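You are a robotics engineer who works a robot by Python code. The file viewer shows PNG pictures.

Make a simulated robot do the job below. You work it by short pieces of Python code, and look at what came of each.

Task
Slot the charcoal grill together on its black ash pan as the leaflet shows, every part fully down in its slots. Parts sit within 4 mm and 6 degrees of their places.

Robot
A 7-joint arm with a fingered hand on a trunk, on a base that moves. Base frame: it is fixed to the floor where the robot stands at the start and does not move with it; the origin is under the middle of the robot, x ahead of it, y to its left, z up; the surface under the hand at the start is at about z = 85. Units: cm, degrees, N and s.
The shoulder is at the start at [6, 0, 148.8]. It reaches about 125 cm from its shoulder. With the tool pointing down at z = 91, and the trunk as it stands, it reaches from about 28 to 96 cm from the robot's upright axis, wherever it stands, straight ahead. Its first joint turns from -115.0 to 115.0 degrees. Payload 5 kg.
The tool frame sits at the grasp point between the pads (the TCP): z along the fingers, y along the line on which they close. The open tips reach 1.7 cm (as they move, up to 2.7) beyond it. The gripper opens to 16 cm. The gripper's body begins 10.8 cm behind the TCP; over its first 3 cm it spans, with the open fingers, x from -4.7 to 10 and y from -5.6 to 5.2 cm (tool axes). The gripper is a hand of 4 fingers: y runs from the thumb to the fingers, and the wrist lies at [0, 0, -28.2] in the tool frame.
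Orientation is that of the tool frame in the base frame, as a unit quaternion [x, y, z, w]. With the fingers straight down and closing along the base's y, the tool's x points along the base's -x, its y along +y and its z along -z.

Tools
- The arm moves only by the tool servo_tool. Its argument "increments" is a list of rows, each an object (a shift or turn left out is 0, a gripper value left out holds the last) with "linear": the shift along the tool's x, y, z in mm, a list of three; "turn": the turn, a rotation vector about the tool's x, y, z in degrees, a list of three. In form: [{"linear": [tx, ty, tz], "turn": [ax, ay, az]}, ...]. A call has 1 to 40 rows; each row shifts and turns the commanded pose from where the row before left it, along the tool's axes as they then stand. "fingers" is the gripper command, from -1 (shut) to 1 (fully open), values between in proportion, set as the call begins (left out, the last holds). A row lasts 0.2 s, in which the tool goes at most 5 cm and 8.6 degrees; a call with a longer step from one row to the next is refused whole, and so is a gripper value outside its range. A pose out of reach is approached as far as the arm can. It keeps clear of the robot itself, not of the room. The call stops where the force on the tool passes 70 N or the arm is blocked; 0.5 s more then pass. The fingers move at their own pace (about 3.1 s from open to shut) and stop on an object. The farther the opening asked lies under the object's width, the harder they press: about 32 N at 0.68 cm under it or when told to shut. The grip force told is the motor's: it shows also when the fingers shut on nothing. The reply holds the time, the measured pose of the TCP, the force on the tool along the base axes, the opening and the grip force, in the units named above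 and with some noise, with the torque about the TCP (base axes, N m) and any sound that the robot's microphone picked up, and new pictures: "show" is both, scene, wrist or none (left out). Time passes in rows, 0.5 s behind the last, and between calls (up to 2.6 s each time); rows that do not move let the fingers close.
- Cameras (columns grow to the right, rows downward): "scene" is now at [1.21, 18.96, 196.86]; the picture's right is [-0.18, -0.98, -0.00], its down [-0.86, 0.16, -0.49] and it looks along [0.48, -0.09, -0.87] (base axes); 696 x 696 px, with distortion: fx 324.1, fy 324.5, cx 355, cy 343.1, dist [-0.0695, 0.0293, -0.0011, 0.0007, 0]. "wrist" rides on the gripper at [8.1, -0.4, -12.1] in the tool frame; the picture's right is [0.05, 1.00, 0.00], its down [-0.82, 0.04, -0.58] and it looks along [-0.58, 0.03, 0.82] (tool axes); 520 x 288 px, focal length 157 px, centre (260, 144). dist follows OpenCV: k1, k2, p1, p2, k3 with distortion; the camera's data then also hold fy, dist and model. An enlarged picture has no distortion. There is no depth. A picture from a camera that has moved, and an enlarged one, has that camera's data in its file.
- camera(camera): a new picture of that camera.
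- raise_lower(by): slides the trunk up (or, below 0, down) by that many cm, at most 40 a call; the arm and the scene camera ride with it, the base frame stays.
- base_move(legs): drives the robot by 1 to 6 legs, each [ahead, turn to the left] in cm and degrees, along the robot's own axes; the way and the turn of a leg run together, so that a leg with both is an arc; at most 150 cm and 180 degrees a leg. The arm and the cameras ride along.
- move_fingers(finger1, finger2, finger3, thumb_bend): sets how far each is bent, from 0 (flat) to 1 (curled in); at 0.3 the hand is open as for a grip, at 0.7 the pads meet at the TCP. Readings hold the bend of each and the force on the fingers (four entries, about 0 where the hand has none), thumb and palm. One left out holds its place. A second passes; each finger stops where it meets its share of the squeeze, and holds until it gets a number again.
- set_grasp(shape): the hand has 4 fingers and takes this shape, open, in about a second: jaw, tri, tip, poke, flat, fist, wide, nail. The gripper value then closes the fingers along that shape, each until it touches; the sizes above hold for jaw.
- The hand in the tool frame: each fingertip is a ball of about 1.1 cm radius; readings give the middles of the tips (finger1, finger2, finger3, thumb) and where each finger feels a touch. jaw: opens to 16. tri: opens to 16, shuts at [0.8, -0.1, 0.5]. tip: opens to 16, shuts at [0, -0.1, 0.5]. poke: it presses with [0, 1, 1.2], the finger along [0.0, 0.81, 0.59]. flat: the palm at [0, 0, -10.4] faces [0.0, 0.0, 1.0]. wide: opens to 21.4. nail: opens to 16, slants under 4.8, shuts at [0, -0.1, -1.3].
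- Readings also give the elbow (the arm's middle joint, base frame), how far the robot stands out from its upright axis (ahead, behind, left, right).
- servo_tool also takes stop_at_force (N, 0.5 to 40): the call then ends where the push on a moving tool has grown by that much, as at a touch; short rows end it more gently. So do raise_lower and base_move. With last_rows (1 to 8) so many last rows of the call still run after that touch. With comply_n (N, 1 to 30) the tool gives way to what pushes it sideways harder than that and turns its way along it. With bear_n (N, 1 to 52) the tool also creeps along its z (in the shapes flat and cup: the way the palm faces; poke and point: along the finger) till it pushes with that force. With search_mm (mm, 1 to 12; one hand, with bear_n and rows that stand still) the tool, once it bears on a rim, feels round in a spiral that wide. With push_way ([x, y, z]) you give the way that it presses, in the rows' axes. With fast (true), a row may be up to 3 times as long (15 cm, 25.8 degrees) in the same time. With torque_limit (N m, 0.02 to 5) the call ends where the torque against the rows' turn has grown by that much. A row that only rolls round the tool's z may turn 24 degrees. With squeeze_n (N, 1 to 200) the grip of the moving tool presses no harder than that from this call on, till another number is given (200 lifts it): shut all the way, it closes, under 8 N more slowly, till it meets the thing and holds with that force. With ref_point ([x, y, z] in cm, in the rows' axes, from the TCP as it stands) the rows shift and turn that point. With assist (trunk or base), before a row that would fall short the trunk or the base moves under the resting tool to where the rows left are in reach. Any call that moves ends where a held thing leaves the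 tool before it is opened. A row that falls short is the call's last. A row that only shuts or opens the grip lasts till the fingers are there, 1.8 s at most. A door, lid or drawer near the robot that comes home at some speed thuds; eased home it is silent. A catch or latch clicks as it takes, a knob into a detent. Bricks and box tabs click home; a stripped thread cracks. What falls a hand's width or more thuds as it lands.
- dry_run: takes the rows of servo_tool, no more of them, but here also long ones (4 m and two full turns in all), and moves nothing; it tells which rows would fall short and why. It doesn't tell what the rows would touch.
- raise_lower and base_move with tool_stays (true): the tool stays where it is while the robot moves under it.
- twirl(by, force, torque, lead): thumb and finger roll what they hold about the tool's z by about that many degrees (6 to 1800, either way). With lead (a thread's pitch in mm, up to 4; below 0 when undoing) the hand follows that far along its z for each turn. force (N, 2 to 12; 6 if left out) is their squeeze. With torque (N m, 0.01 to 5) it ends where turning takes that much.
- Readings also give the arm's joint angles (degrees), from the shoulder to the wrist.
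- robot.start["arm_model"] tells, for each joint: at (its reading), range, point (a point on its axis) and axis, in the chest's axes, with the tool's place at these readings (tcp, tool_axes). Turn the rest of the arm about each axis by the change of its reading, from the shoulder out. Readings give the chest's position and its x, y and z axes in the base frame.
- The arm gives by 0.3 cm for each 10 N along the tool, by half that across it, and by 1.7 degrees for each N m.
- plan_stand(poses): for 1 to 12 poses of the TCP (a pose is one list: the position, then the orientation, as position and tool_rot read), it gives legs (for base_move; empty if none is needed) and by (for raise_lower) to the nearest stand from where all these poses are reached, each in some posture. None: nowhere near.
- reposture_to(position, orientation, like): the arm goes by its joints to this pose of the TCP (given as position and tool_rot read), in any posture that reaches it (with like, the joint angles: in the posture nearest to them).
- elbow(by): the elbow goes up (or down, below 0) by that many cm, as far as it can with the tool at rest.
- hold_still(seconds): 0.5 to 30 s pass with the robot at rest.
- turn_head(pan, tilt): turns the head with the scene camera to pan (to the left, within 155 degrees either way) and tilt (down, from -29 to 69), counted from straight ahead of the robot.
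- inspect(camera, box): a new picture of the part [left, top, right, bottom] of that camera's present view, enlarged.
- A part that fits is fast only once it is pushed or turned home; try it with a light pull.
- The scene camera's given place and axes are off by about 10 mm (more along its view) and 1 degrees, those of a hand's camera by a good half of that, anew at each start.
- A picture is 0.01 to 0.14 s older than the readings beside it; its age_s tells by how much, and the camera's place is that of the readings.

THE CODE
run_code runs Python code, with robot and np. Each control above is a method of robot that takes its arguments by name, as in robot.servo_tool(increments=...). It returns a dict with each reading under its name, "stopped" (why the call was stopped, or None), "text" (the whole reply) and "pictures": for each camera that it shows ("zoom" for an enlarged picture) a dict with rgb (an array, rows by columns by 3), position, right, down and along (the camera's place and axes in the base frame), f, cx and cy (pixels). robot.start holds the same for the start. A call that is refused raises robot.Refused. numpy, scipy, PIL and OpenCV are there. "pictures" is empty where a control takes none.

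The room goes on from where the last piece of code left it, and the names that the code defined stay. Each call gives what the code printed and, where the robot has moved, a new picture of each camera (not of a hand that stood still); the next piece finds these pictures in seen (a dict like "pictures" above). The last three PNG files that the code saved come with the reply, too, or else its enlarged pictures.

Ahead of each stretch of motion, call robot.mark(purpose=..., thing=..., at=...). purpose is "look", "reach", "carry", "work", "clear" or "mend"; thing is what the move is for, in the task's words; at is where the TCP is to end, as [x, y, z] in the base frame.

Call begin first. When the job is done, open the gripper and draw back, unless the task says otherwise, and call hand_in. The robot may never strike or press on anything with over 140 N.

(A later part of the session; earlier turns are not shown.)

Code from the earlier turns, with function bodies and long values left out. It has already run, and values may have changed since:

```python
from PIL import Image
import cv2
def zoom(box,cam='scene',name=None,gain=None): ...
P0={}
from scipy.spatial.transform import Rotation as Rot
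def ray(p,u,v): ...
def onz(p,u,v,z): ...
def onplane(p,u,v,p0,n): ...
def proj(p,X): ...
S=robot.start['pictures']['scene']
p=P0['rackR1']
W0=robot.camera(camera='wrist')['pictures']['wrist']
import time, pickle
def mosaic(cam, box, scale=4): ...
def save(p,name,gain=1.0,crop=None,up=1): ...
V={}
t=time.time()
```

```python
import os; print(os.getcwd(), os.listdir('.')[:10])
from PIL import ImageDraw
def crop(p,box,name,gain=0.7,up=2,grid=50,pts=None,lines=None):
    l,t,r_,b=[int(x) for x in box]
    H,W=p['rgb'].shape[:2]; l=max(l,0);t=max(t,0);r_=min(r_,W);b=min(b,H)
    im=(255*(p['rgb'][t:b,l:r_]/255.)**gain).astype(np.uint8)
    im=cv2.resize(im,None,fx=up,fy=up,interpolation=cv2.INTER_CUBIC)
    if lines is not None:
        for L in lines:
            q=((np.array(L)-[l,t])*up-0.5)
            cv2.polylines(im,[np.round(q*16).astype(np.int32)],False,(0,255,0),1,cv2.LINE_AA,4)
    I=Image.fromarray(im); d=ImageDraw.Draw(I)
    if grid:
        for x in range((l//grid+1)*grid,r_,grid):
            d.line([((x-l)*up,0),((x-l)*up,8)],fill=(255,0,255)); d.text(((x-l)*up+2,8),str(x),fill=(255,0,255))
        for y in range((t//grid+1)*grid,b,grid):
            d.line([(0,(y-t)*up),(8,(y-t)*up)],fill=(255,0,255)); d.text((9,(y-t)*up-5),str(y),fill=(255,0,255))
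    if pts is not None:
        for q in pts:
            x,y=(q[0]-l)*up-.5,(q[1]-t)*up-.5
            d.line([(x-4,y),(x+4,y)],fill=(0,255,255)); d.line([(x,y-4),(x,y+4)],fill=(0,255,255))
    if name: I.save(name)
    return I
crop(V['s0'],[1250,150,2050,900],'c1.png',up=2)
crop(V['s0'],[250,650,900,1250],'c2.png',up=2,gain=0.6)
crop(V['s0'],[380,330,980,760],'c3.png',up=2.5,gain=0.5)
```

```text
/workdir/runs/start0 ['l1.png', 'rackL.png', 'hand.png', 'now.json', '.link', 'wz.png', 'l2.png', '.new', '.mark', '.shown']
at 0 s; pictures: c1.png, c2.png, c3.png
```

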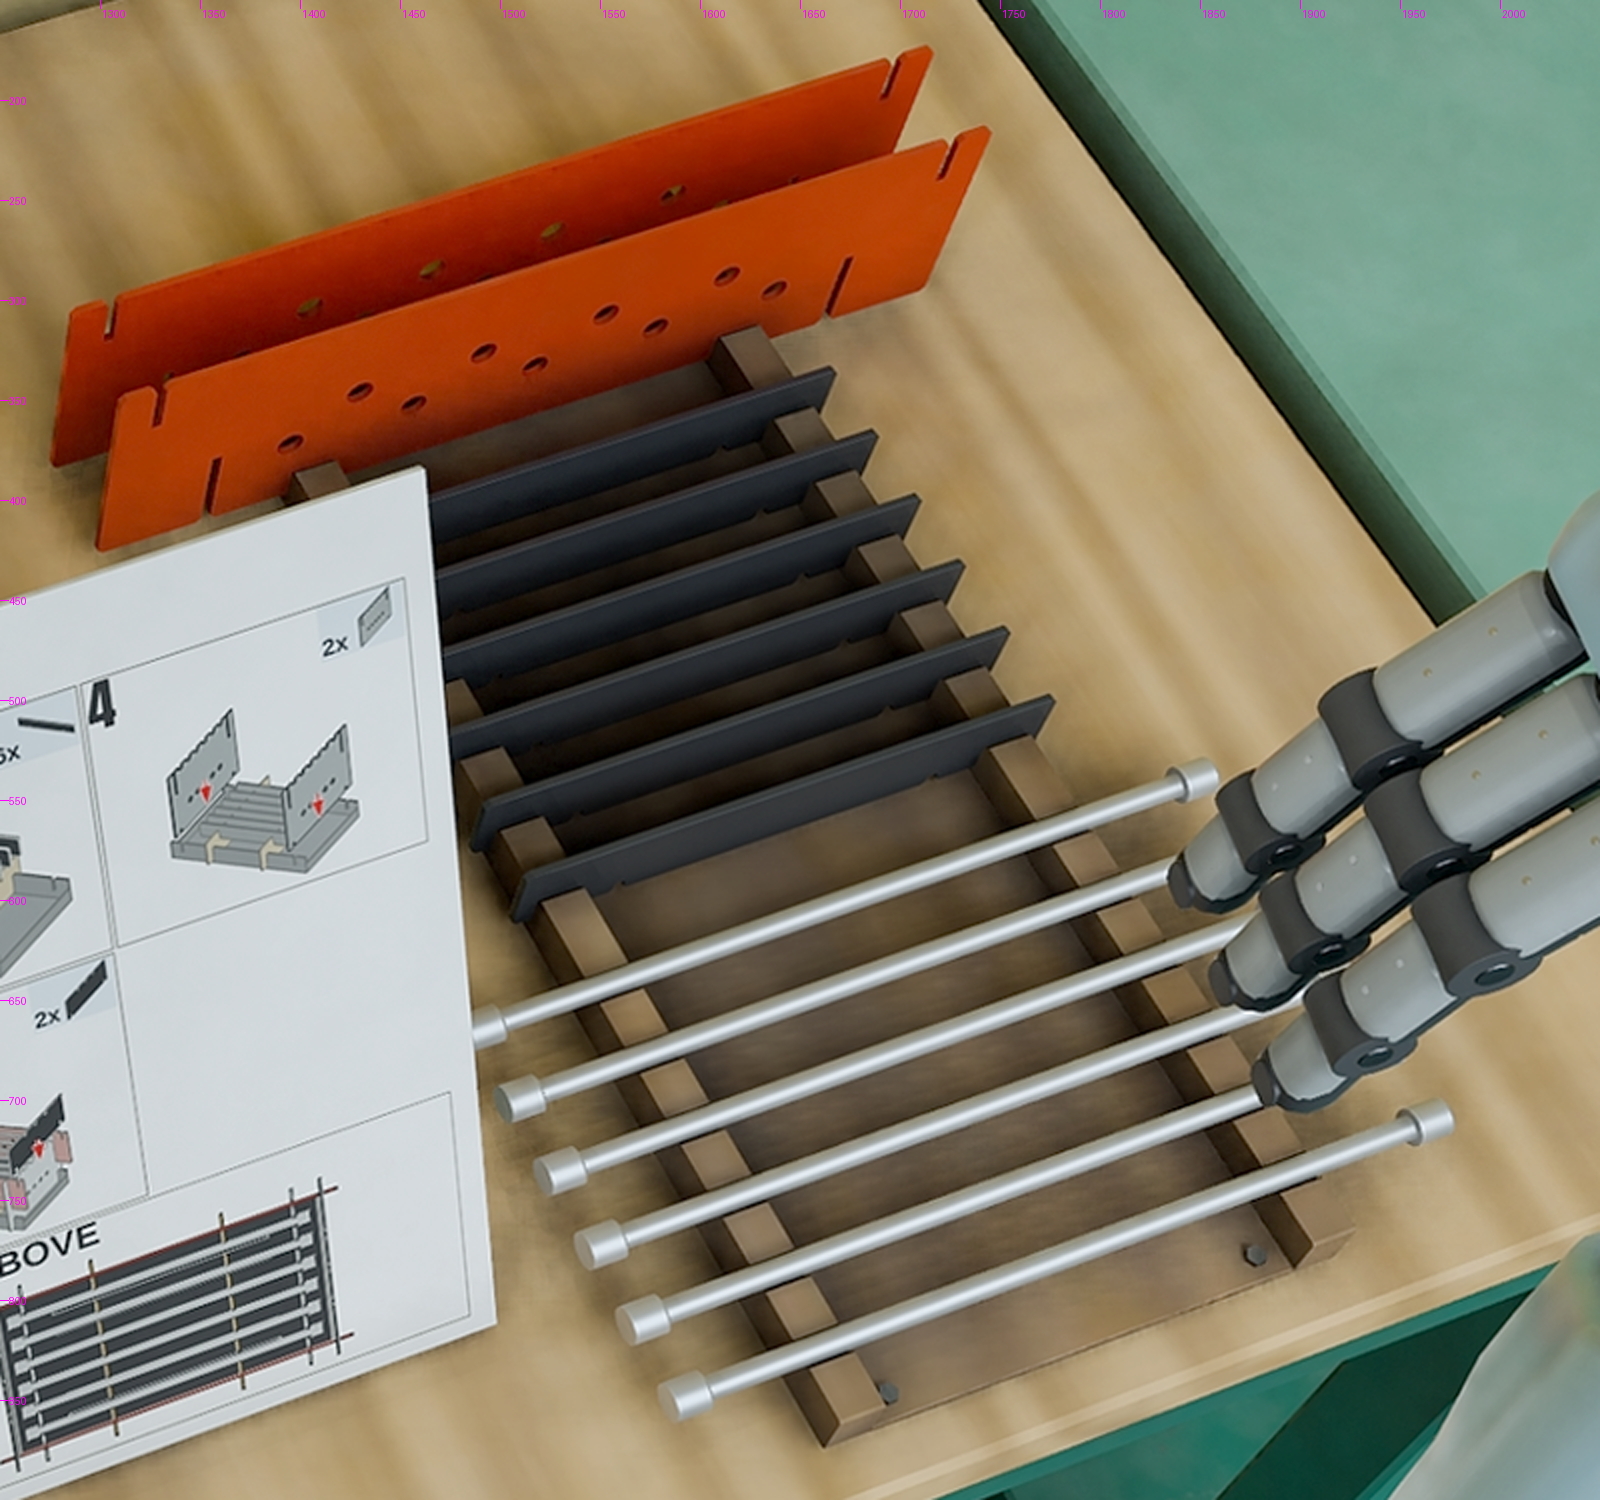

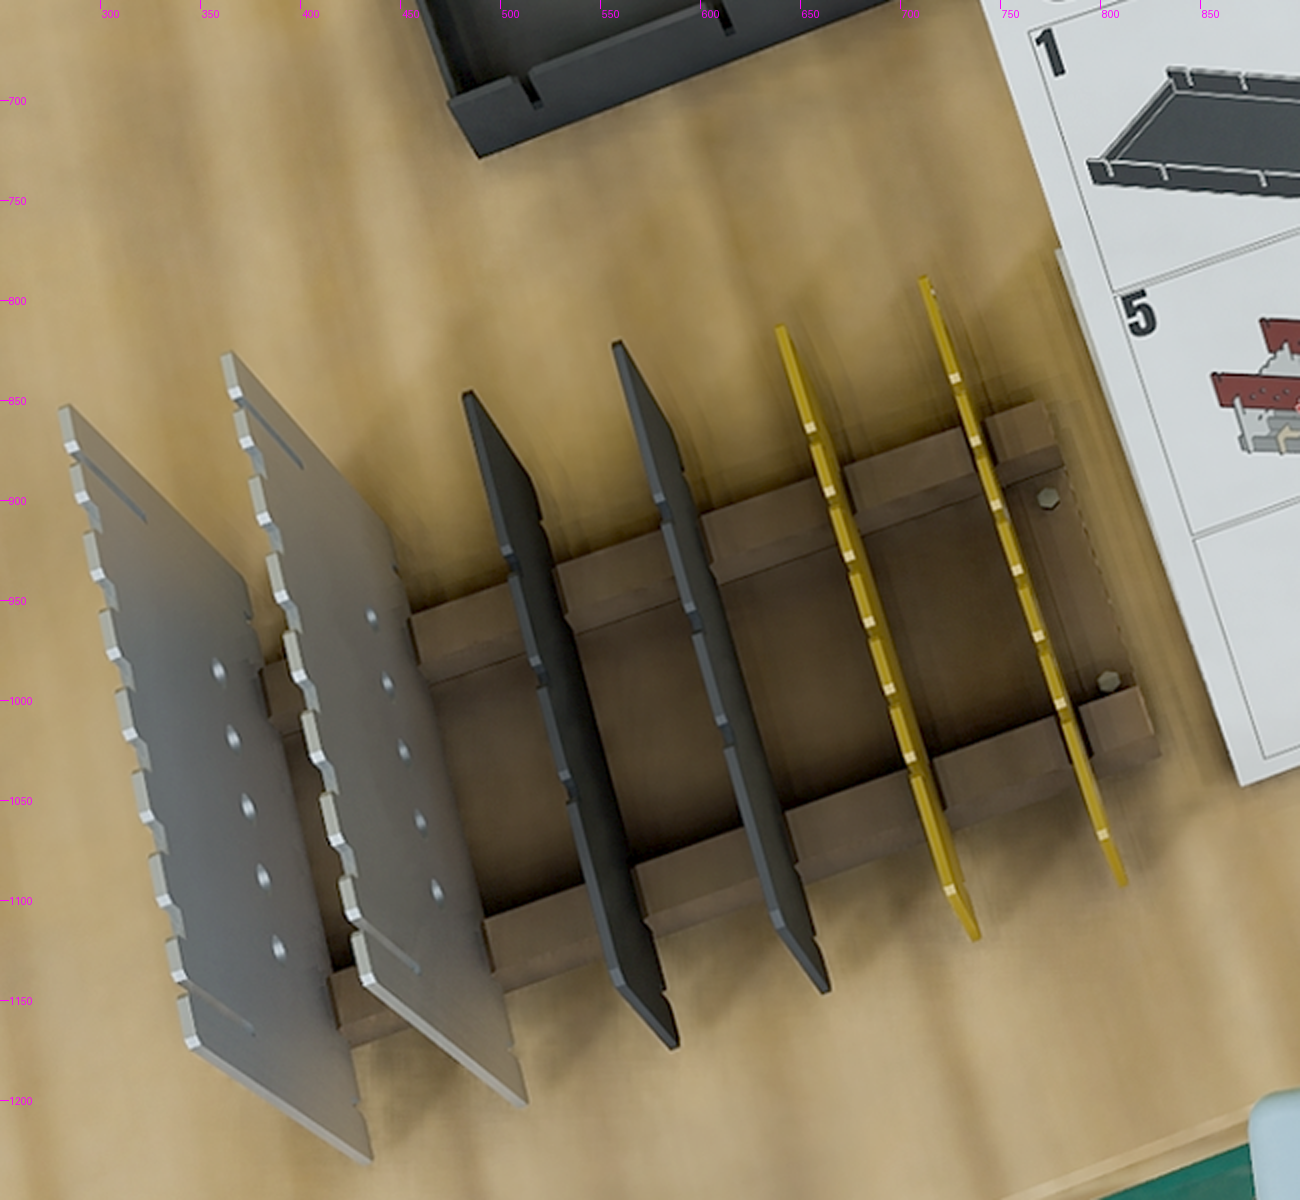

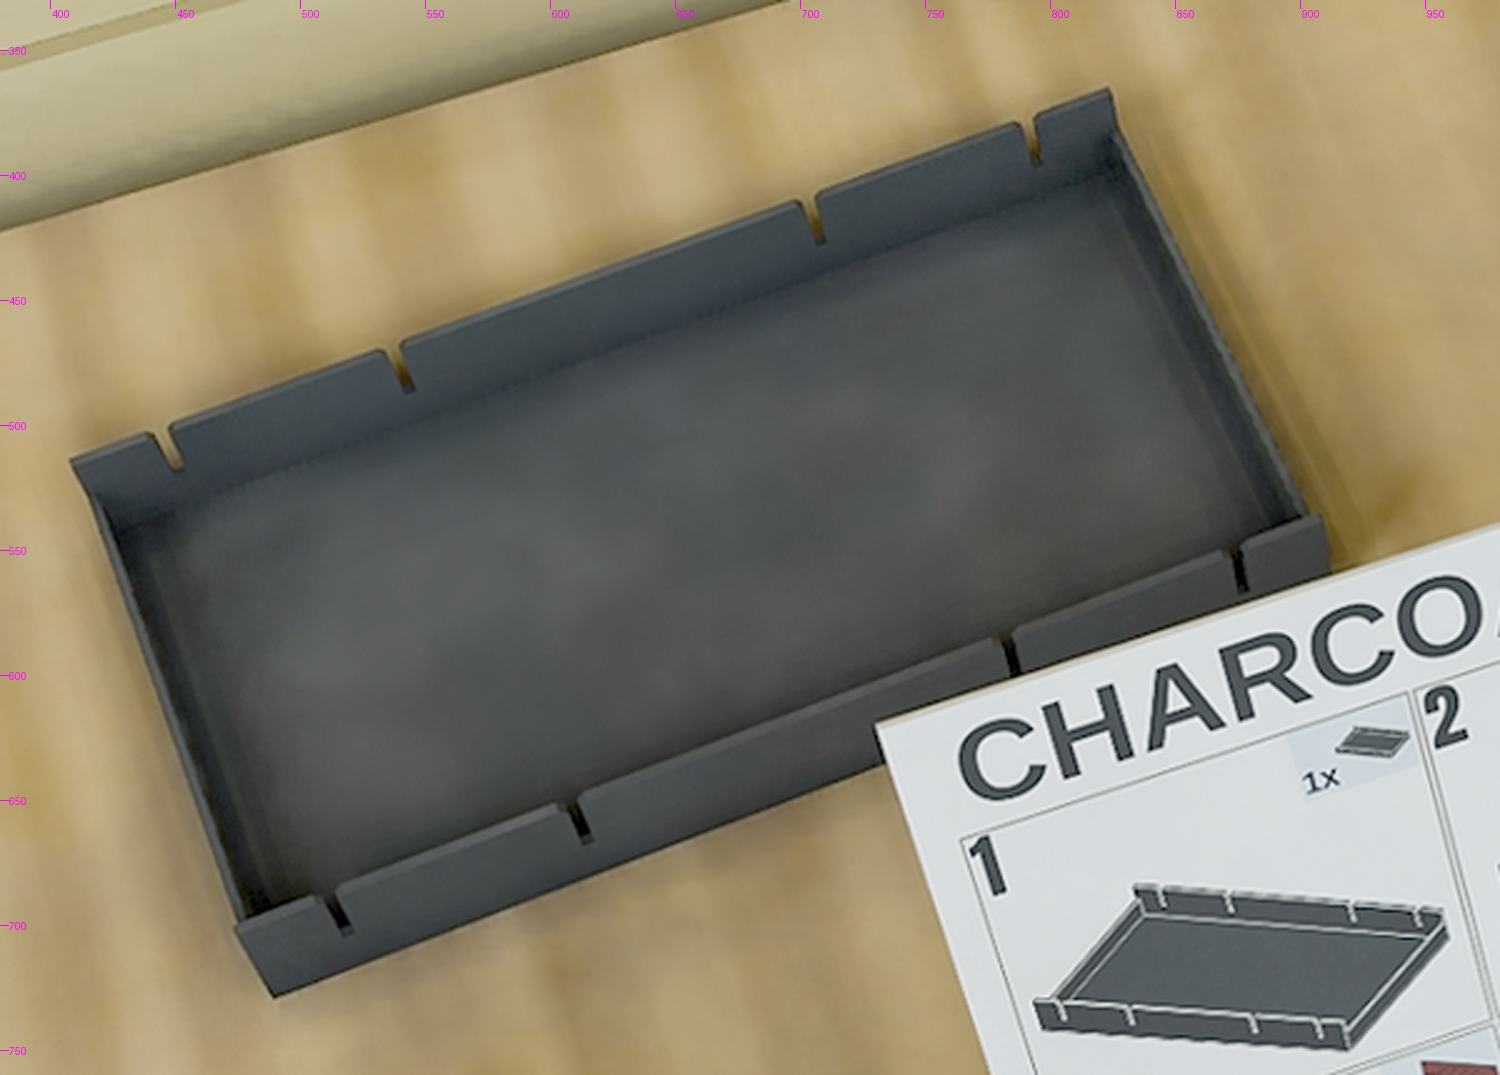

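```python
from scipy.optimize import least_squares
OBS={}  # (view,name)->(u,v)
def add(view,d,off=(0,0),up=1):
    for n,(u,v) in d.items(): OBS[(view,n)]=(off[0]+u/up,off[1]+v/up)
add('s0',{'scrR':(1254,1254),'scrL':(888,1392),'r1L':(685,1395),'r1R':(1430,1120),'r2L':(642,1319),'r3L':(601,1244),'r4L':(560,1171),'r5L':(521,1098),'r6R':(1196,779),
 'h1':(289,443),'h2':(359,391),'h3':(413,403),'h4':(483,353),'h5':(535,364),'h6':(606,314),'h7':(655,326),'h8':(727,276),'h9':(774,290),
 'b1R':(1052,698),'b2R':(1007,629),'b3R':(962,563),'b4R':(918,497),'b5R':(875,432),'b6R':(833,369),'b1L':(524,880),'b2L':(484,804),'lfBR':(496,1324)},(1250,150),2)
add('w0',{'scrL':(918,133),'scrR':(562,187),'r1L':(1122,164),'r1R':(395,270),'r2L':(1108,241),'r3L':(1095,311),'r4L':(1083,374),'r5L':(1072,433),'r6L':(1061,487),'r6R':(471,555),
 'h1':(939,834),'h2':(906,865),'h3':(856,843),'h4':(821,873),'h5':(772,849),'h6':(736,880),'h7':(691,857),'h8':(653,887),'h9':(611,864),
 'b1R':(557,630),'b2R':(566,674),'b3R':(574,716),'b4R':(582,753),'b5R':(590,790),'b6R':(597,823),'b1L':(979,583),'b2L':(972,631),'lfBR':(1169,266)})
CAL={'wrist':np.zeros(7),'scene':np.zeros(7)}
def orth(p):
    R=np.stack([p['right'],p['down'],p['along']],1); U,_,Vt=np.linalg.svd(R); return U@Vt
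def cor(p,cal=None,cam=None,ex=None):
    cam=cam or p['cam']; c=(cal or CAL)[cam]
    R=orth(p); pos=np.array(p['position'],float)+R@c[:3]; R=R@Rot.from_rotvec(np.radians(c[3:6])).as_matrix()
    ex=p.get('ex') if ex is None else ex
    if ex is not None: pos=pos+ex[:3]; R=Rot.from_rotvec(np.radians(ex[3:6])).as_matrix()@R
    q=dict(p); q.update(position=pos,right=R[:,0],down=R[:,1],along=R[:,2],f=p['f']*(1+c[6])); return q
def tri(pairs):
    A=np.zeros((3,3));b=np.zeros(3)
    for p,uv in pairs:
        o,d=ray(p,*uv); M=np.eye(3)-np.outer(d,d); A+=M; b+=M@o
    return np.linalg.solve(A,b)
PT={}
def ba(extra=None,verbose=True,sig=1.0):
    global CAL,PT
    names=sorted({n for v,n in OBS if sum(1 for v2,n2 in OBS if n2==n)>=2})
    views=sorted({v for v,n in OBS})
    X0=np.array([tri([(cor(V[v]),uv) for (v,n2),uv in OBS.items() if n2==n]) for n in names])
    idx={n:i for i,n in enumerate(names)}
    per={v:([idx[n] for (v2,n) in OBS if v2==v and n in idx],np.array([uv for (v2,n),uv in OBS.items() if v2==v and n in idx])) for v in views}
    def res(x):
        cal={'wrist':x[:7],'scene':x[7:14]}; E=x[14:14+6*len(views)].reshape(-1,6); X=x[14+6*len(views):].reshape(-1,3); out=[]
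        for v,e in zip(views,E):
            ii,uv=per[v]
            if len(ii): out.append(((proj(cor(V[v],cal,ex=e),X[ii])-uv)/sig).ravel())
        out.append(x[:7]/[.4,.4,.4,.5,.5,.5,.002]); out.append(x[7:14]/[.8,.8,1.2,.8,.8,.8,.002])
        out.append((E/V_SIG).ravel())
        if extra: out.append(np.array(extra({n:X[i] for n,i in idx.items()},cal)).ravel())
        return np.concatenate(out)
    x0=np.concatenate([CAL['wrist'],CAL['scene'],np.zeros(6*len(views)),X0.ravel()])
    s=least_squares(res,x0,loss='soft_l1',f_scale=1.5)
    x=s.x; CAL={'wrist':x[:7],'scene':x[7:14]}; E=x[14:14+6*len(views)].reshape(-1,6); X=x[14+6*len(views):].reshape(-1,3)
    PT={n:X[i] for n,i in idx.items()}
    for v,e in zip(views,E): V[v]['ex']=e
    if verbose:
        C=np.linalg.pinv(s.jac.T@s.jac); sd=np.sqrt(np.diag(C))
        print('wrist',np.round(CAL['wrist'],3),'+-',sd[:7]); print('scene',np.round(CAL['scene'],3),'+-',sd[7:14])
        for v,e in zip(views,E):
            ii,uv=per[v]
            if not len(ii): continue
            r=np.linalg.norm(proj(cor(V[v]),X[ii])-uv,axis=1)
            print(v,'n',len(ii),'rms %.2f'%np.sqrt((r**2).mean()),'ex',e,[(names[i],round(q,1)) for i,q in zip(ii,r) if q>2.5])
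    return s
V_SIG=np.array([.03,.03,.03,.03,.03,.03])
def extra(P,cal):
    o=[]
    for grp in (['r1L','r1R','r2L','r3L','r4L','r5L','r6R'],['b1R','b2R','b3R','b4R','b5R','b6R','b1L','b2L'],['scrL','scrR'],['h1','h3','h5','h7','h9'],['h2','h4','h6','h8']):
        z=np.array([P[n][2] for n in grp]); o+=list((z-z.mean())/0.03)
    o.append((P['scrL'][2]-85.4)/0.4)
    return o
ba(extra)
for n,x in PT.items(): print(n,x)
s=cor(V['s0'])
for t in robot.start['fingertips']:
    X=np.array([44.5,-39.7,110.45])+np.array([-t[0],t[1],-t[2]]); print(proj(s,X))
```

```text
wrist [-0.02 -0.29  0.11 -0.52  0.03  0.05 -0.  ] +- [0.38 0.42 0.34 0.32 0.35 0.36 0.  ]
scene [-0.21 -0.86 -0.25 -0.67 -0.49 -0.65  0.  ] +- [0.65 0.69 1.   0.33 0.31 0.39 0.  ]
s0 n 27 rms 0.61 ex [0. 0. 0. 0. 0. 0.] []
w0 n 27 rms 0.42 ex [-0. -0. -0.  0. -0. -0.] []
b1L [ 62.47 -19.75  88.39]
b1R [ 66.32 -39.15  88.39]
b2L [ 65.43 -19.19  88.39]
b2R [ 69.24 -38.57  88.39]
b3R [ 72.18 -38.    88.39]
b4R [ 75.06 -37.41  88.39]
b5R [ 78.03 -36.8   88.39]
b6R [ 80.93 -36.21  88.39]
h1 [ 80.88 -16.43  88.52]
h2 [ 81.35 -18.77  90.31]
h3 [ 81.86 -21.09  88.53]
h4 [ 82.27 -23.43  90.32]
h5 [ 82.76 -25.82  88.52]
h6 [ 83.2  -28.15  90.32]
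h7 [ 83.71 -30.48  88.52]
h8 [ 84.11 -32.82  90.32]
h9 [ 84.59 -35.15  88.53]
lfBR [ 48.29 -15.39  85.48]
r1L [ 44.13 -19.91  87.36]
r1R [ 49.34 -46.09  87.37]
r2L [ 46.86 -19.35  87.36]
r3L [ 49.59 -18.8   87.37]
r4L [ 52.29 -18.25  87.37]
r5L [ 55.02 -17.71  87.37]
r6R [ 62.87 -43.32  87.37]
scrL [ 43.85 -26.82  85.53]
scrR [ 46.47 -39.85  85.53]
[[1911.19  686.17]]
[[1889.61  635.09]]
[[1869.05  586.93]]
[[2221.57  581.82]]
at 0 s; pictures: none, as the robot has not moved
```

```python
from scipy.interpolate import CubicSpline, PchipInterpolator
from scipy.spatial.transform import Slerp
TH=np.radians(11.25); e1=np.array([np.cos(TH),np.sin(TH),0]); e2=np.array([-np.sin(TH),np.cos(TH),0]); ez=np.array([0,0,1.])
def tb(X): X=np.array(X); return np.array([X@e1,X@e2,X[2]])
s=cor(V['s0']); c2=lambda u,v:(250+u/2,650+v/2)
for n,tf,tn,bn in [('y2',(924,277),(1102,834),(1123,886)),('y1',(781,327),(950,888),(975,938)),('k2',(617,342),(778,920),(826,992)),('k1',(468,393),(618,984),(674,1048)),('g2',(227,353),(367,980),(522,1104)),('g1',(65,407),(192,1046),(368,1162))]:
    B=onz(s,*c2(*bn),85.8); T=onplane(s,*c2(*tn),B,e1); F=onz(s,*c2(*tf),T[2])
    print(n,'bot',tb(B),'top near',tb(T),'top far',tb(F),'mid',(T+F)/2)
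for n,uv in [('BL',(871,1042)),('BR',(1498,812))]: print(n,tb(onz(s,*uv,85.5)))
BL=onz(s,871,1042,85.5); print('TL',tb(onplane(s,731,619,BL,e2)))
def Rtool(yaw,pitch=0,roll=0):
    # yaw about base z; pitch about tool y; roll about tool x
    return (Rot.from_euler('z',yaw,degrees=True)*Rot.from_quat([0,1,0,0])*Rot.from_euler('y',pitch,degrees=True)*Rot.from_euler('x',roll,degrees=True))
LOG=[]; last=dict(robot.start)
CMD={'p':np.array([44.5,-39.7,110.45]),'R':Rot.from_quat([0,1,0,0])}
def show(r,keys=('time_s','position','force','moment','gripper_width','gripper_force','finger forces','fingertips','joint angles')):
    R=Rot.from_quat(r['tool_rot']); e=(R*Rot.from_quat([0,1,0,0]).inv()).as_euler('ZYX',degrees=True)
    print('stopped:',r.get('stopped'),'| ypr',e,'|',' | '.join(f'{k} {r[k]}' for k in keys if k in r))
    ex=[k for k in r if k not in robot.start and k not in('text',)]
    if ex: print('   extra:',{k:r[k] for k in ex})
def poses_to_rows(p0,R0,ps,Rs):
    rows=[];p,R=np.array(p0,float),R0
    for q,Q in zip(ps,Rs):
        rows.append({'linear':[float(x) for x in R.inv().apply(q-p)*10],'turn':[float(x) for x in np.degrees((R.inv()*Q).as_rotvec())]}); p,R=q,Q
    return rows
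def path(p0,R0,wps,vmax=4.5,wmax=7.5,acc=1.3,blend=4.0,v0=0.8,v1=0.6):
    # wps: list of (pos,Rot); rounded polyline with eased speed -> poses per row
    P=[np.array(p0,float)]+[np.array(w[0],float) for w in wps]; Q=[R0]+[w[1] for w in wps]
    L=[max(np.linalg.norm(P[i+1]-P[i]),np.degrees((Q[i].inv()*Q[i+1]).magnitude())*vmax/wmax,1e-4) for i in range(len(P)-1)]
    S=np.concatenate([[0],np.cumsum(L)]); sl=Slerp(S,Rot.concatenate(Q))
    def pos(s):
        for i in range(1,len(P)-1):
            b=min(blend if np.isscalar(blend) else blend[i-1],L[i-1]*0.5,L[i]*0.5)
            if abs(s-S[i])<b:
                t=(s-S[i]+b)/(2*b); A=P[i]+(P[i-1]-P[i])*b/L[i-1]; C=P[i]+(P[i+1]-P[i])*b/L[i]
                return (1-t)**2*A+2*t*(1-t)*P[i]+t*t*C
        return np.array([np.interp(s,S,[p[k] for p in P]) for k in range(3)])
    ss=np.linspace(0,S[-1],2000); v=np.minimum(vmax,np.minimum(np.sqrt(v0**2+2*acc*ss),np.sqrt(v1**2+2*acc*0.7*(S[-1]-ss))))
    T=np.concatenate([[0],np.cumsum(np.diff(ss)/((v[1:]+v[:-1])/2))]); n=max(1,int(np.ceil(T[-1])))
    sk=np.interp(np.arange(1,n+1)*T[-1]/n,T,ss); sk[-1]=S[-1]; sk=np.minimum(sk,S[-1])
    return [pos(s) for s in sk],[sl(s) for s in sk]
def cur():
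    return np.array(last['position'],float),Rot.from_quat(last['tool_rot'])
ps,Rs=path(CMD['p'],CMD['R'],[([44,31,110.5],Rtool(11.25))])
rows=poses_to_rows(CMD['p'],CMD['R'],ps,Rs); print(len(rows))
print(robot.dry_run(increments=rows)['text'])
```

```text
y2 bot [42.35 21.38 85.8 ] top near [42.35 21.35 90.79] top far [60.92 21.32 90.79] mid [46.48 31.   90.79]
y1 bot [42.41 25.86 85.8 ] top near [42.41 25.79 90.71] top far [60.9  25.8  90.71] mid [45.63 35.38 90.71]
k2 bot [42.43 30.33 85.8 ] top near [42.43 30.26 93.04] top far [60.95 30.28 93.04] mid [44.79 39.77 93.04]
k1 bot [42.42 34.84 85.8 ] top near [42.42 34.83 92.61] top far [61.13 34.8  92.61] mid [43.99 44.25 92.61]
g2 bot [42.4  39.28 85.8 ] top near [42.4  39.7  99.42] top far [61.09 39.68 99.42] mid [43.01 49.03 99.42]
g1 bot [42.36 43.73 85.8 ] top near [42.36 44.21 99.32] top far [61.12 44.17 99.32] mid [42.12 53.43 99.32]
BL [44.15 17.16 85.5 ]
BR [ 44.3 -24.5  85.5]
TL [ 61.74  17.16 107.28]
19
every row is in reach
fingertips at the last pose, as now bent (base frame): [[39.3, 39.4, 109.8], [42.3, 40.0, 109.8], [45.2, 40.6, 109.8], [45.8, 22.2, 110.1]]
at 0 s; pictures: scene, wrist
```

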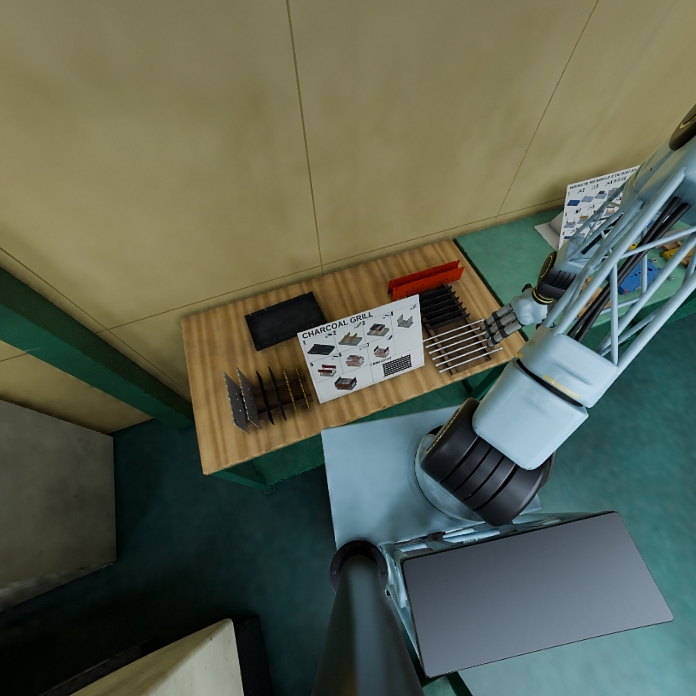

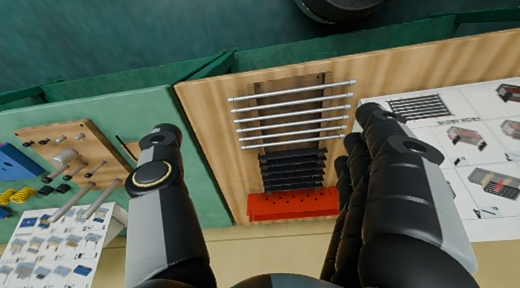

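```python
def run(rows,verbose=True,**kw):
    global last
    r=robot.servo_tool(increments=rows,**kw); LOG.append(({k:v for k,v in kw.items()},len(rows),{k:v for k,v in r.items() if k!='pictures'})); last=r
    if verbose: show(r)
    return r
def go(wps,fingers=None,hold=0,verbose=True,pk={},start=None,**kw):
    p0,R0=start or (CMD['p'],CMD['R'])
    ps,Rs=path(p0,R0,wps,**pk); rows=poses_to_rows(p0,R0,ps,Rs)+[{}]*hold
    assert len(rows)<=40,len(rows)
    if fingers is not None: kw['fingers']=float(fingers)
    r=run(rows,verbose=verbose,**kw)
    if r['stopped']: CMD['p'],CMD['R']=cur()
    else: CMD['p'],CMD['R']=np.array(ps[-1]),Rs[-1]
    if verbose: print('   cmd',CMD['p'],'err',np.array(r['position'])-CMD['p'],'rot err',np.degrees((Rot.from_quat(r['tool_rot'])*CMD['R'].inv()).as_rotvec()))
    return r
robot.mark(purpose='reach',thing='first yellow bearer',at=[45.6,35.4,110.5])
r=go([([45.6,35.4,110.5],Rtool(11.25))])
print(r['text'])
V['w1']=mosaic('wrist',[160,20,400,260],6); V['w1']['rd']=LOG[-1][2]
save(V['w1'],'w1.png',0.6)
print(V['w1']['position'])
```

```text
stopped: None | ypr [11.14  0.13 -0.1 ] | time_s 4.6 | position [45.63, 35.55, 110.6] | force [-0.7, -0.4, -0.3] | moment [-0.03, 0.03, 0.01] | gripper_width 16.01 | gripper_force 0.0 | finger forces [0.1, 0.1, 0.0, 0.0, 0.0, 0.1] | fingertips [[2.93, 9.06, 0.6], [0.04, 8.97, 0.59], [-2.97, 8.97, 0.58], [-0.03, -9.2, 0.41]] | joint angles [-47.5, 43.5, -6.5, 122.0, 16.9, 15.4, -74.7]
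   extra: {"joints allow a turn about the tool's z of": [290.0, -170.0]}
   cmd [ 45.6  35.4 110.5] err [0.03 0.15 0.1 ] rot err [-0.13  0.1  -0.11]
time_s: 4.6
position: [45.63, 35.55, 110.6]
tool_rot: [-0.097, 0.995, -0.001, -0.001]
force: [-0.7, -0.4, -0.3]
moment: [-0.03, 0.03, 0.01]
gripper_width: 16.01
gripper_force: 0.0
shape: jaw
bend: [0.3, 0.3, 0.3, 0.3]
finger forces: [0.1, 0.1, 0.0, 0.0, 0.0, 0.1]
fingertips: [[2.93, 9.06, 0.6], [0.04, 8.97, 0.59], [-2.97, 8.97, 0.58], [-0.03, -9.2, 0.41]]
joint angles: [-47.5, 43.5, -6.5, 122.0, 16.9, 15.4, -74.7]
elbow: [31.34, 27.37, 182.25]
joints allow a turn about the tool's z of: [290.0, -170.0]
trunk travel left (down, up): [-84.3, 14.7]
robot x, y, heading: [0.14, 0.14, 0.2]
stands out: [52.1, 31.0, 46.4, 35.0]
chest position: [0.04, 0.06, 148.91]
chest axes: [[1.0, 0.0, -0.0002], [0.0, 1.0, -0.0002], [0.0002, 0.0002, 1.0]]
head pan, tilt: [-10.5, 60.7]
[ 37.65  33.51 122.74]
at 5 s; pictures: scene, wrist, w1.png
```

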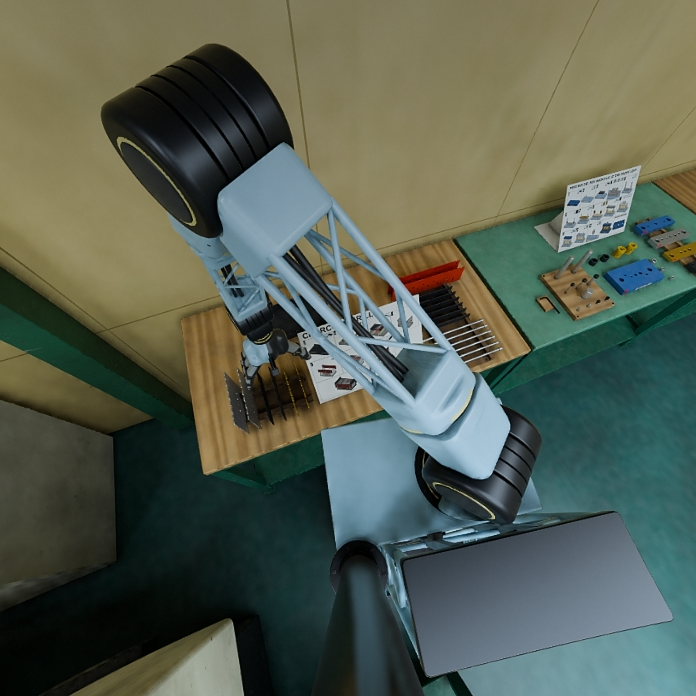

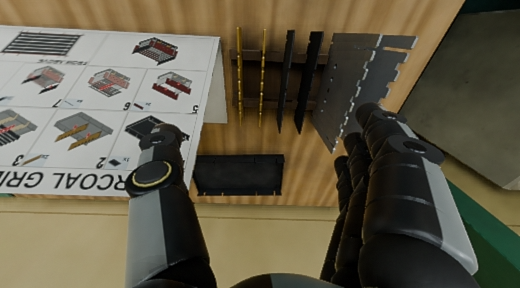

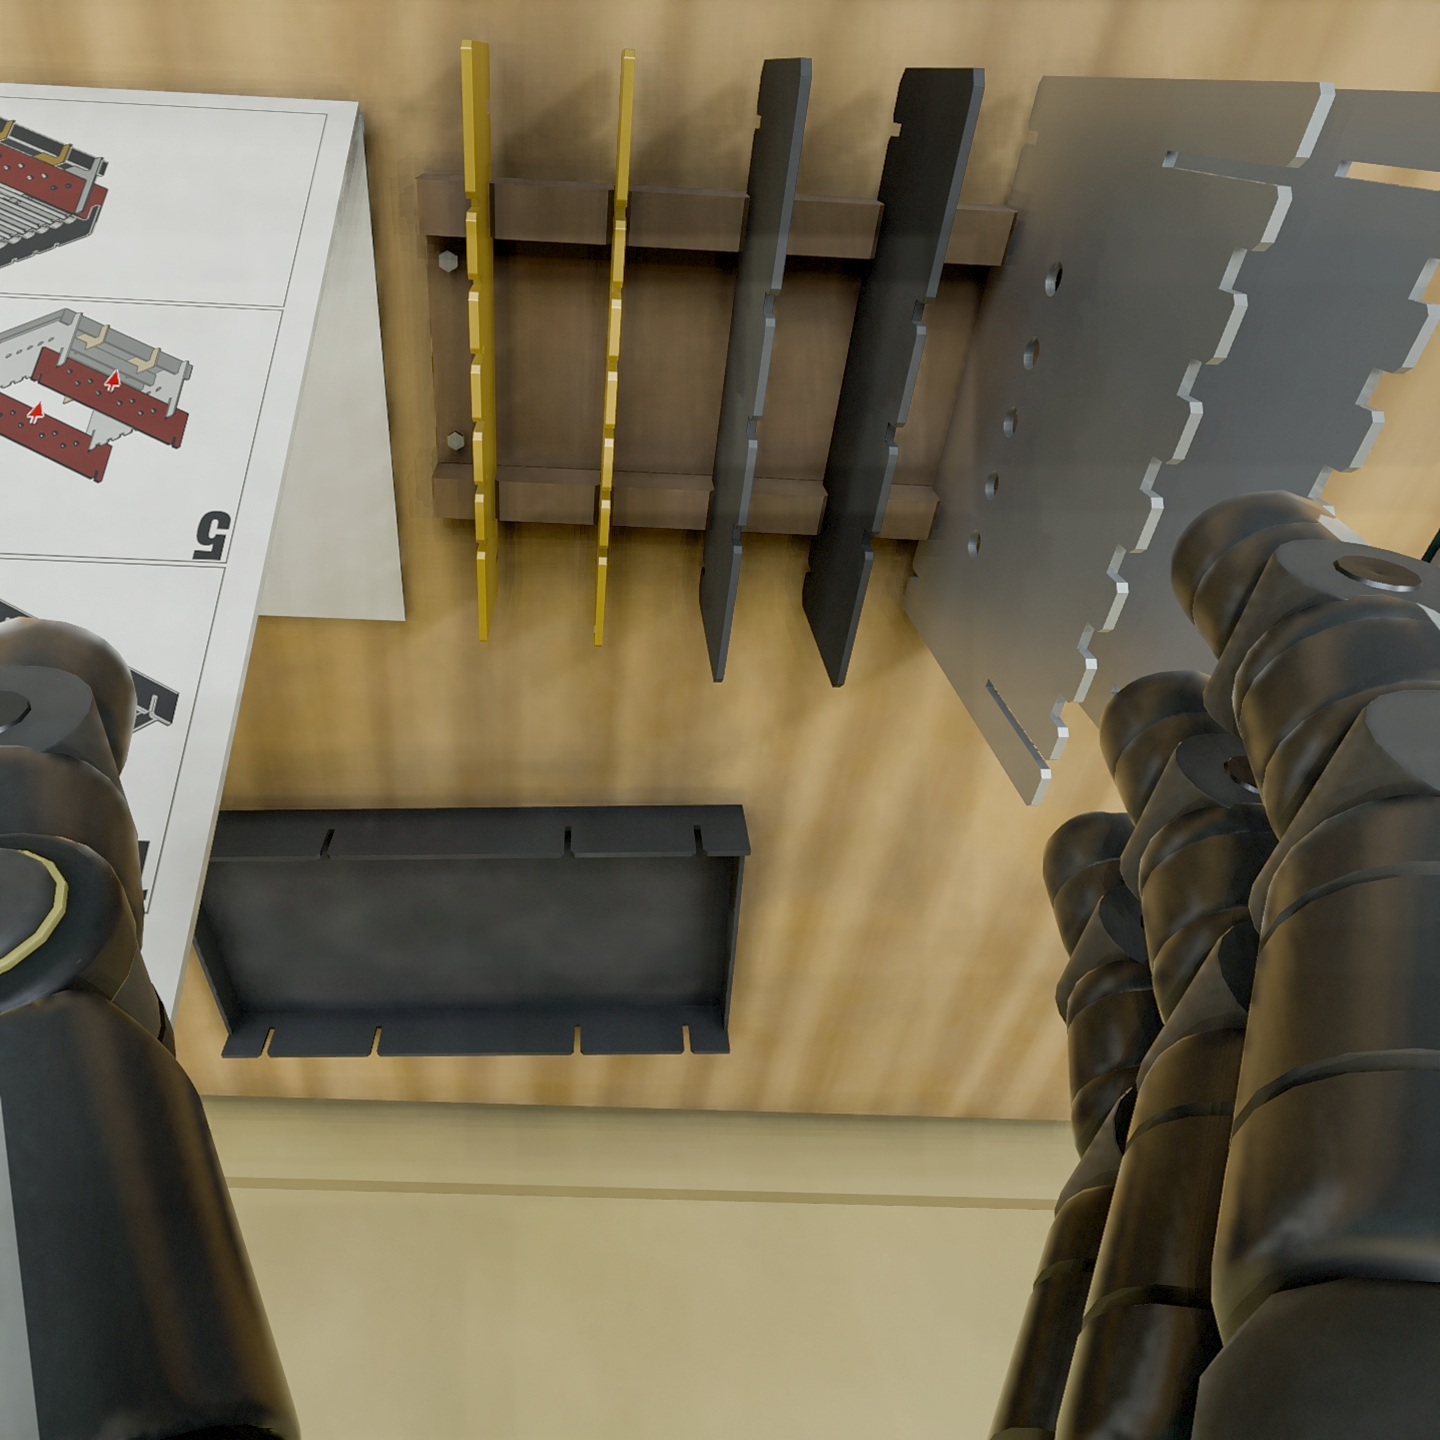

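```python
crop(V['w1'],[180,780,780,1080],'c1.png',up=2.5,gain=0.5)
crop(V['w1'],[330,20,1130,820],'c2.png',up=1.8,gain=0.6)
def campose(p): return np.array(p['position'],float),Rot.from_matrix(orth(p))
for v,rd in (('w0',robot.start),('w1',LOG[-1][2])):
    c,Rc=campose(V[v]); R=Rot.from_quat(rd['tool_rot'])
    print(R.inv().apply(c-np.array(rd['position'])),np.round((R.inv()*Rc).as_matrix().T,4).tolist())
```

```text
[  8.21  -0.53 -12.01] [[0.0522, 0.9986, -0.002], [-0.8148, 0.0415, -0.5783], [-0.5774, 0.0318, 0.8158]]
[  8.25  -0.48 -12.12] [[0.0533, 0.9986, 0.0003], [-0.8149, 0.0436, -0.5779], [-0.5771, 0.0305, 0.8161]]
at 5 s; pictures: c1.png, c2.png
```

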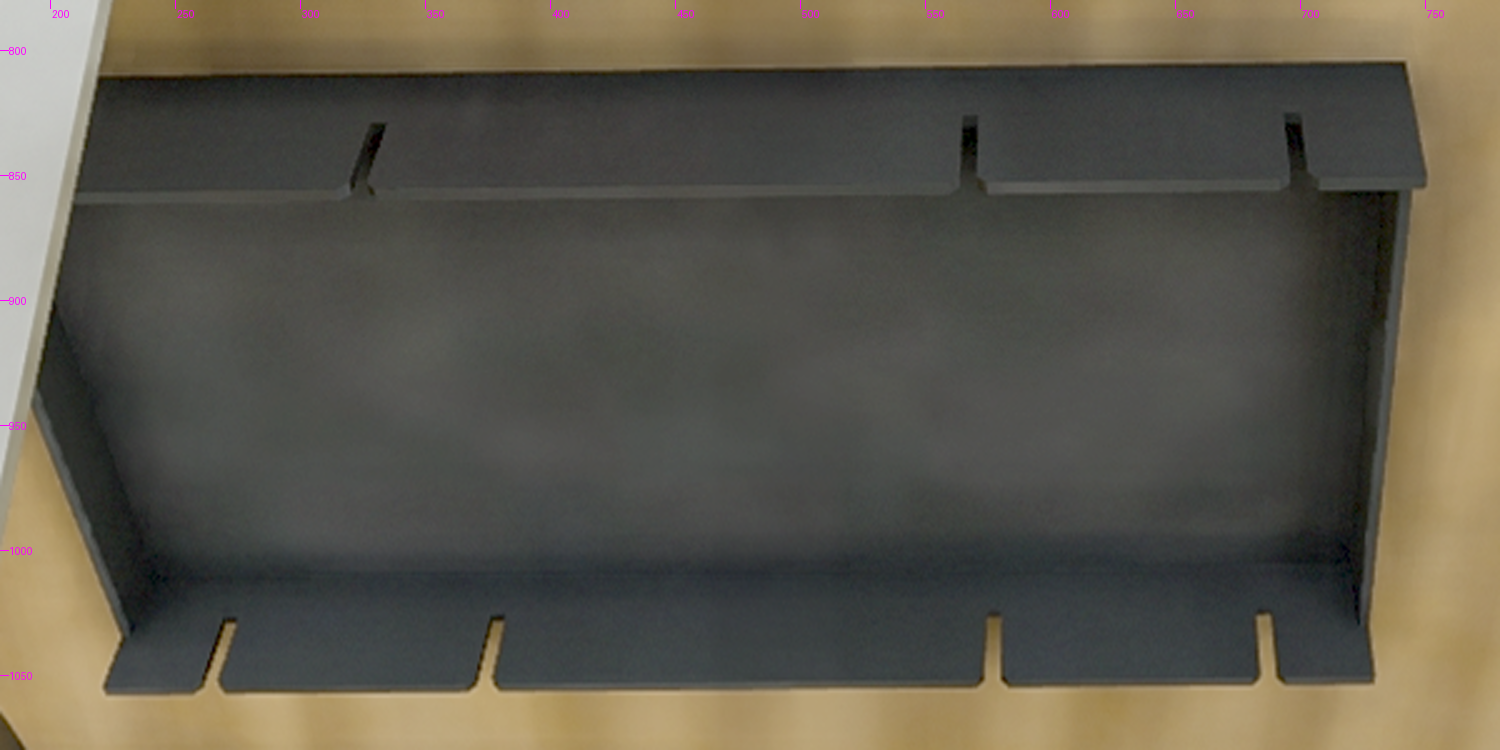

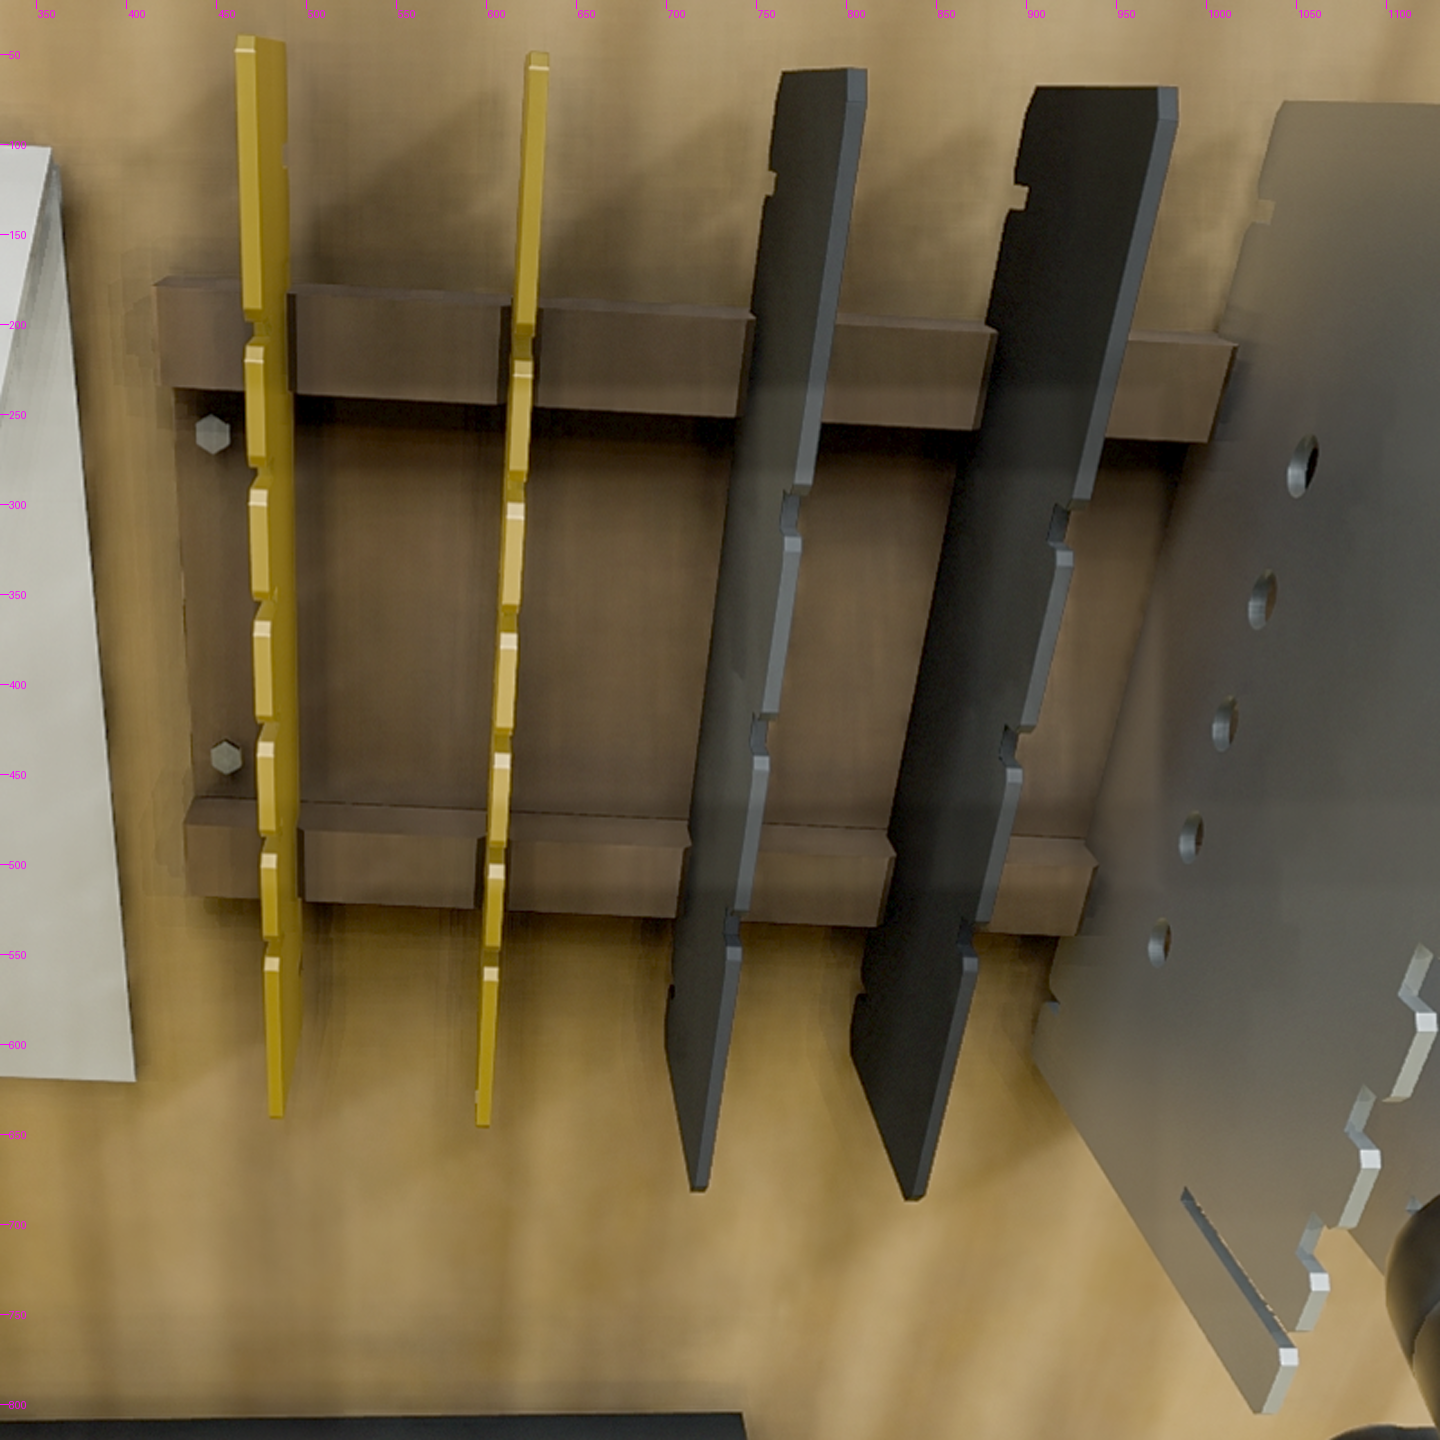

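```python
add('w1',{'y1e':(539,61),'y1t1':(523,368),'y1t2':(516,510),'y1t3':(509,641),'y1t4':(502,761),'y1t5':(497,872),'y1t6':(491,974),
 'y2e':(245,44),'y2t1':(254,353),'y2t2':(259,497),'y2t3':(262,629),'y2t4':(266,749),'y2t5':(269,861),'y2t6':(272,964),'y1f':(483,1125),'y2f':(276,1115),
 'g2t9':(1288,1357),'g2t8':(1319,1282),'g2t7':(1370,1159),'g2t6':(1426,1021),'lsN':(213,434),'lsF':(226,757),
 'g2h1':(1303,466),'g2h2':(1262,599),'g2h3':(1225,724),'g2h4':(1191,838),'g2h5':(1160,943),'lfBL':(51,148),'lfBB':(135,1081),'k2f':(699,1190),'k1f':(914,1199)},(330,20),1.8)
add('s0',{'y1e':(950,888),'y1t1':(909,756),'y1t2':(889,689),'y1t3':(869,622),'y1t4':(849,556),'y1t5':(829,491),'y1t6':(810,427),
 'y2e':(1102,834),'y2t1':(1060,703),'y2t2':(1038,636),'y2t3':(1017,569),'y2t4':(996,504),'y2t5':(975,441),'y2t6':(954,378),'y1f':(781,326),'y2f':(924,276),
 'g2t9':(236,393),'g2t8':(247,441),'g2t7':(264,517),'g2t6':(281,596),'lsN':(1108,680),'lsF':(1048,498),
 'g2h1':(437,890),'g2h2':(421,820),'g2h3':(404,750),'g2h4':(388,683),'g2h5':(372,616),'lfBL':(1242,785),'lfBB':(1057,250),'k2f':(617,341),'k1f':(468,392)},(250,650),2)
add('w1',{'pNLb':(1405,62),'pNLt':(1425,178),'pFLt':(1374,683),'pFRt':(105,693),'pn1':(1293,113),'pn2':(970,115),'pn3':(379,123),'pf1':(1263,614),'pf2':(994,615),'pf3':(497,619),'pf4':(230,621)},(180,780),2.5)
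add('s0',{'pNLb':(275,996),'pNLt':(237,931),'pFLt':(70,459),'pFRt':(1110,89),'pn1':(348,935),'pn2':(588,842),'pf1':(178,467),'pf2':(408,386),'pf3':(820,238),'pf4':(1036,160)},(380,330),2.5)
def extra(P,cal):
    o=[]
    for grp in (['r1L','r1R','r2L','r3L','r4L','r5L','r6R'],['b1R','b2R','b3R','b4R','b5R','b6R','b1L','b2L'],['scrL','scrR','lsN','lsF'],['h1','h3','h5','h7','h9'],['h2','h4','h6','h8'],
       ['y1t%d'%i for i in range(1,7)]+['y2t%d'%i for i in range(1,7)],['pNLt','pFLt','pFRt'],['pn1','pn2','pf1','pf2','pf3','pf4'],['lfBL','lfBR']):
        z=np.array([P[n][2] for n in grp]); o+=list((z-z.mean())/0.03)
    o+=list((P['pNLb']-P['pNLt'])[:2]/0.03)
    o.append((P['pNLb'][2]-85.0)/0.4)
    return o
ba(extra)
for n,x in PT.items():
    if n[0] in 'ygpkl' : print(n,x,tb(x))
s=cor(V['s0'])
for t in robot.start['fingertips']:
    X=np.array([44.5,-39.7,110.45])+np.array([-t[0],t[1],-t[2]]); print(proj(s,X))
```

```text
wrist [-0.07 -0.22 -0.03 -0.67 -0.23  0.3  -0.  ] +- [0.38 0.39 0.33 0.23 0.14 0.08 0.  ]
scene [-0.69 -0.88 -0.86 -0.51 -0.38 -0.42 -0.  ] +- [0.44 0.52 0.39 0.23 0.16 0.08 0.  ]
s0 n 68 rms 0.56 ex [0. 0. 0. 0. 0. 0.] []
w0 n 27 rms 0.43 ex [ 0.  0. -0. -0. -0.  0.] []
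w1 n 41 rms 0.31 ex [-0.   -0.    0.    0.   -0.   -0.01] []
g2h1 [39.34 48.19 90.76] [47.99 39.59 90.76]
g2h2 [41.47 48.6  90.75] [50.16 39.57 90.75]
g2h3 [43.65 49.04 90.73] [52.38 39.58 90.73]
g2h4 [45.81 49.5  90.65] [54.59 39.61 90.65]
g2h5 [47.96 49.93 90.66] [56.78 39.61 90.66]
g2t6 [45.28 49.9  99.38] [54.14 40.11 99.38]
g2t7 [47.62 50.31 99.46] [56.52 40.06 99.46]
g2t8 [49.97 50.77 99.46] [58.91 40.04 99.46]
g2t9 [51.51 51.06 99.47] [60.48 40.03 99.47]
k1f [53.55 46.38 93.05] [61.57 35.04 93.05]
k2f [54.46 42.02 92.98] [61.61 30.59 92.98]
lfBB [59.46 29.59 84.74] [64.09 17.42 84.74]
lfBL [40.34 25.85 85.36] [44.61 17.48 85.36]
lfBR [ 48.6  -15.38  85.36] [ 44.67 -24.56  85.36]
lsF [50.56 30.64 85.45] [55.56 20.18 85.45]
lsN [44.28 29.42 85.45] [49.17 20.21 85.45]
pFLt [81.4  51.96 88.49] [89.97 35.08 88.49]
pFRt [88.99 22.95 88.49] [91.76  5.14 88.49]
pNLb [65.97 47.87 84.93] [74.04 34.08 84.93]
pNLt [65.98 47.87 88.49] [74.05 34.08 88.49]
pf1 [82.09 49.61 86.47] [90.19 32.64 86.47]
pf2 [83.7  43.28 86.47] [90.53 26.12 86.47]
pf3 [86.76 31.6  86.47] [91.26 14.06 86.47]
pf4 [88.42 25.3  86.47] [91.65  7.56 86.47]
pn1 [66.6  45.54 86.47] [74.21 31.67 86.47]
pn2 [68.26 39.21 86.47] [74.6  25.14 86.47]
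y1e [37.05 34.05 90.38] [42.98 26.17 90.38]
y1f [55.56 37.69 90.2 ] [61.84 26.12 90.2 ]
y1t1 [41.16 34.87 90.25] [47.17 26.17 90.25]
y1t2 [43.32 35.3  90.24] [49.38 26.17 90.24]
y1t3 [45.5  35.73 90.24] [51.6  26.17 90.24]
y1t4 [47.68 36.15 90.24] [53.81 26.15 90.24]
y1t5 [49.85 36.59 90.24] [56.03 26.16 90.24]
y1t6 [52.02 37.   90.24] [58.24 26.14 90.24]
y2e [37.92 29.63 90.29] [42.97 21.66 90.29]
y2f [56.62 33.24 89.86] [62.02 21.56 89.86]
y2t1 [42.02 30.43 90.24] [47.15 21.64 90.24]
y2t2 [44.2  30.87 90.24] [49.37 21.65 90.24]
y2t3 [46.38 31.28 90.24] [51.59 21.63 90.24]
y2t4 [48.54 31.71 90.24] [53.8  21.63 90.24]
y2t5 [50.71 32.14 90.24] [56.01 21.63 90.24]
y2t6 [52.88 32.57 90.24] [58.22 21.63 90.24]
[[1910.52  688.81]]
[[1888.79  638.18]]
[[1868.09  590.44]]
[[2217.61  584.01]]
at 5 s; pictures: none, as the robot has not moved
```

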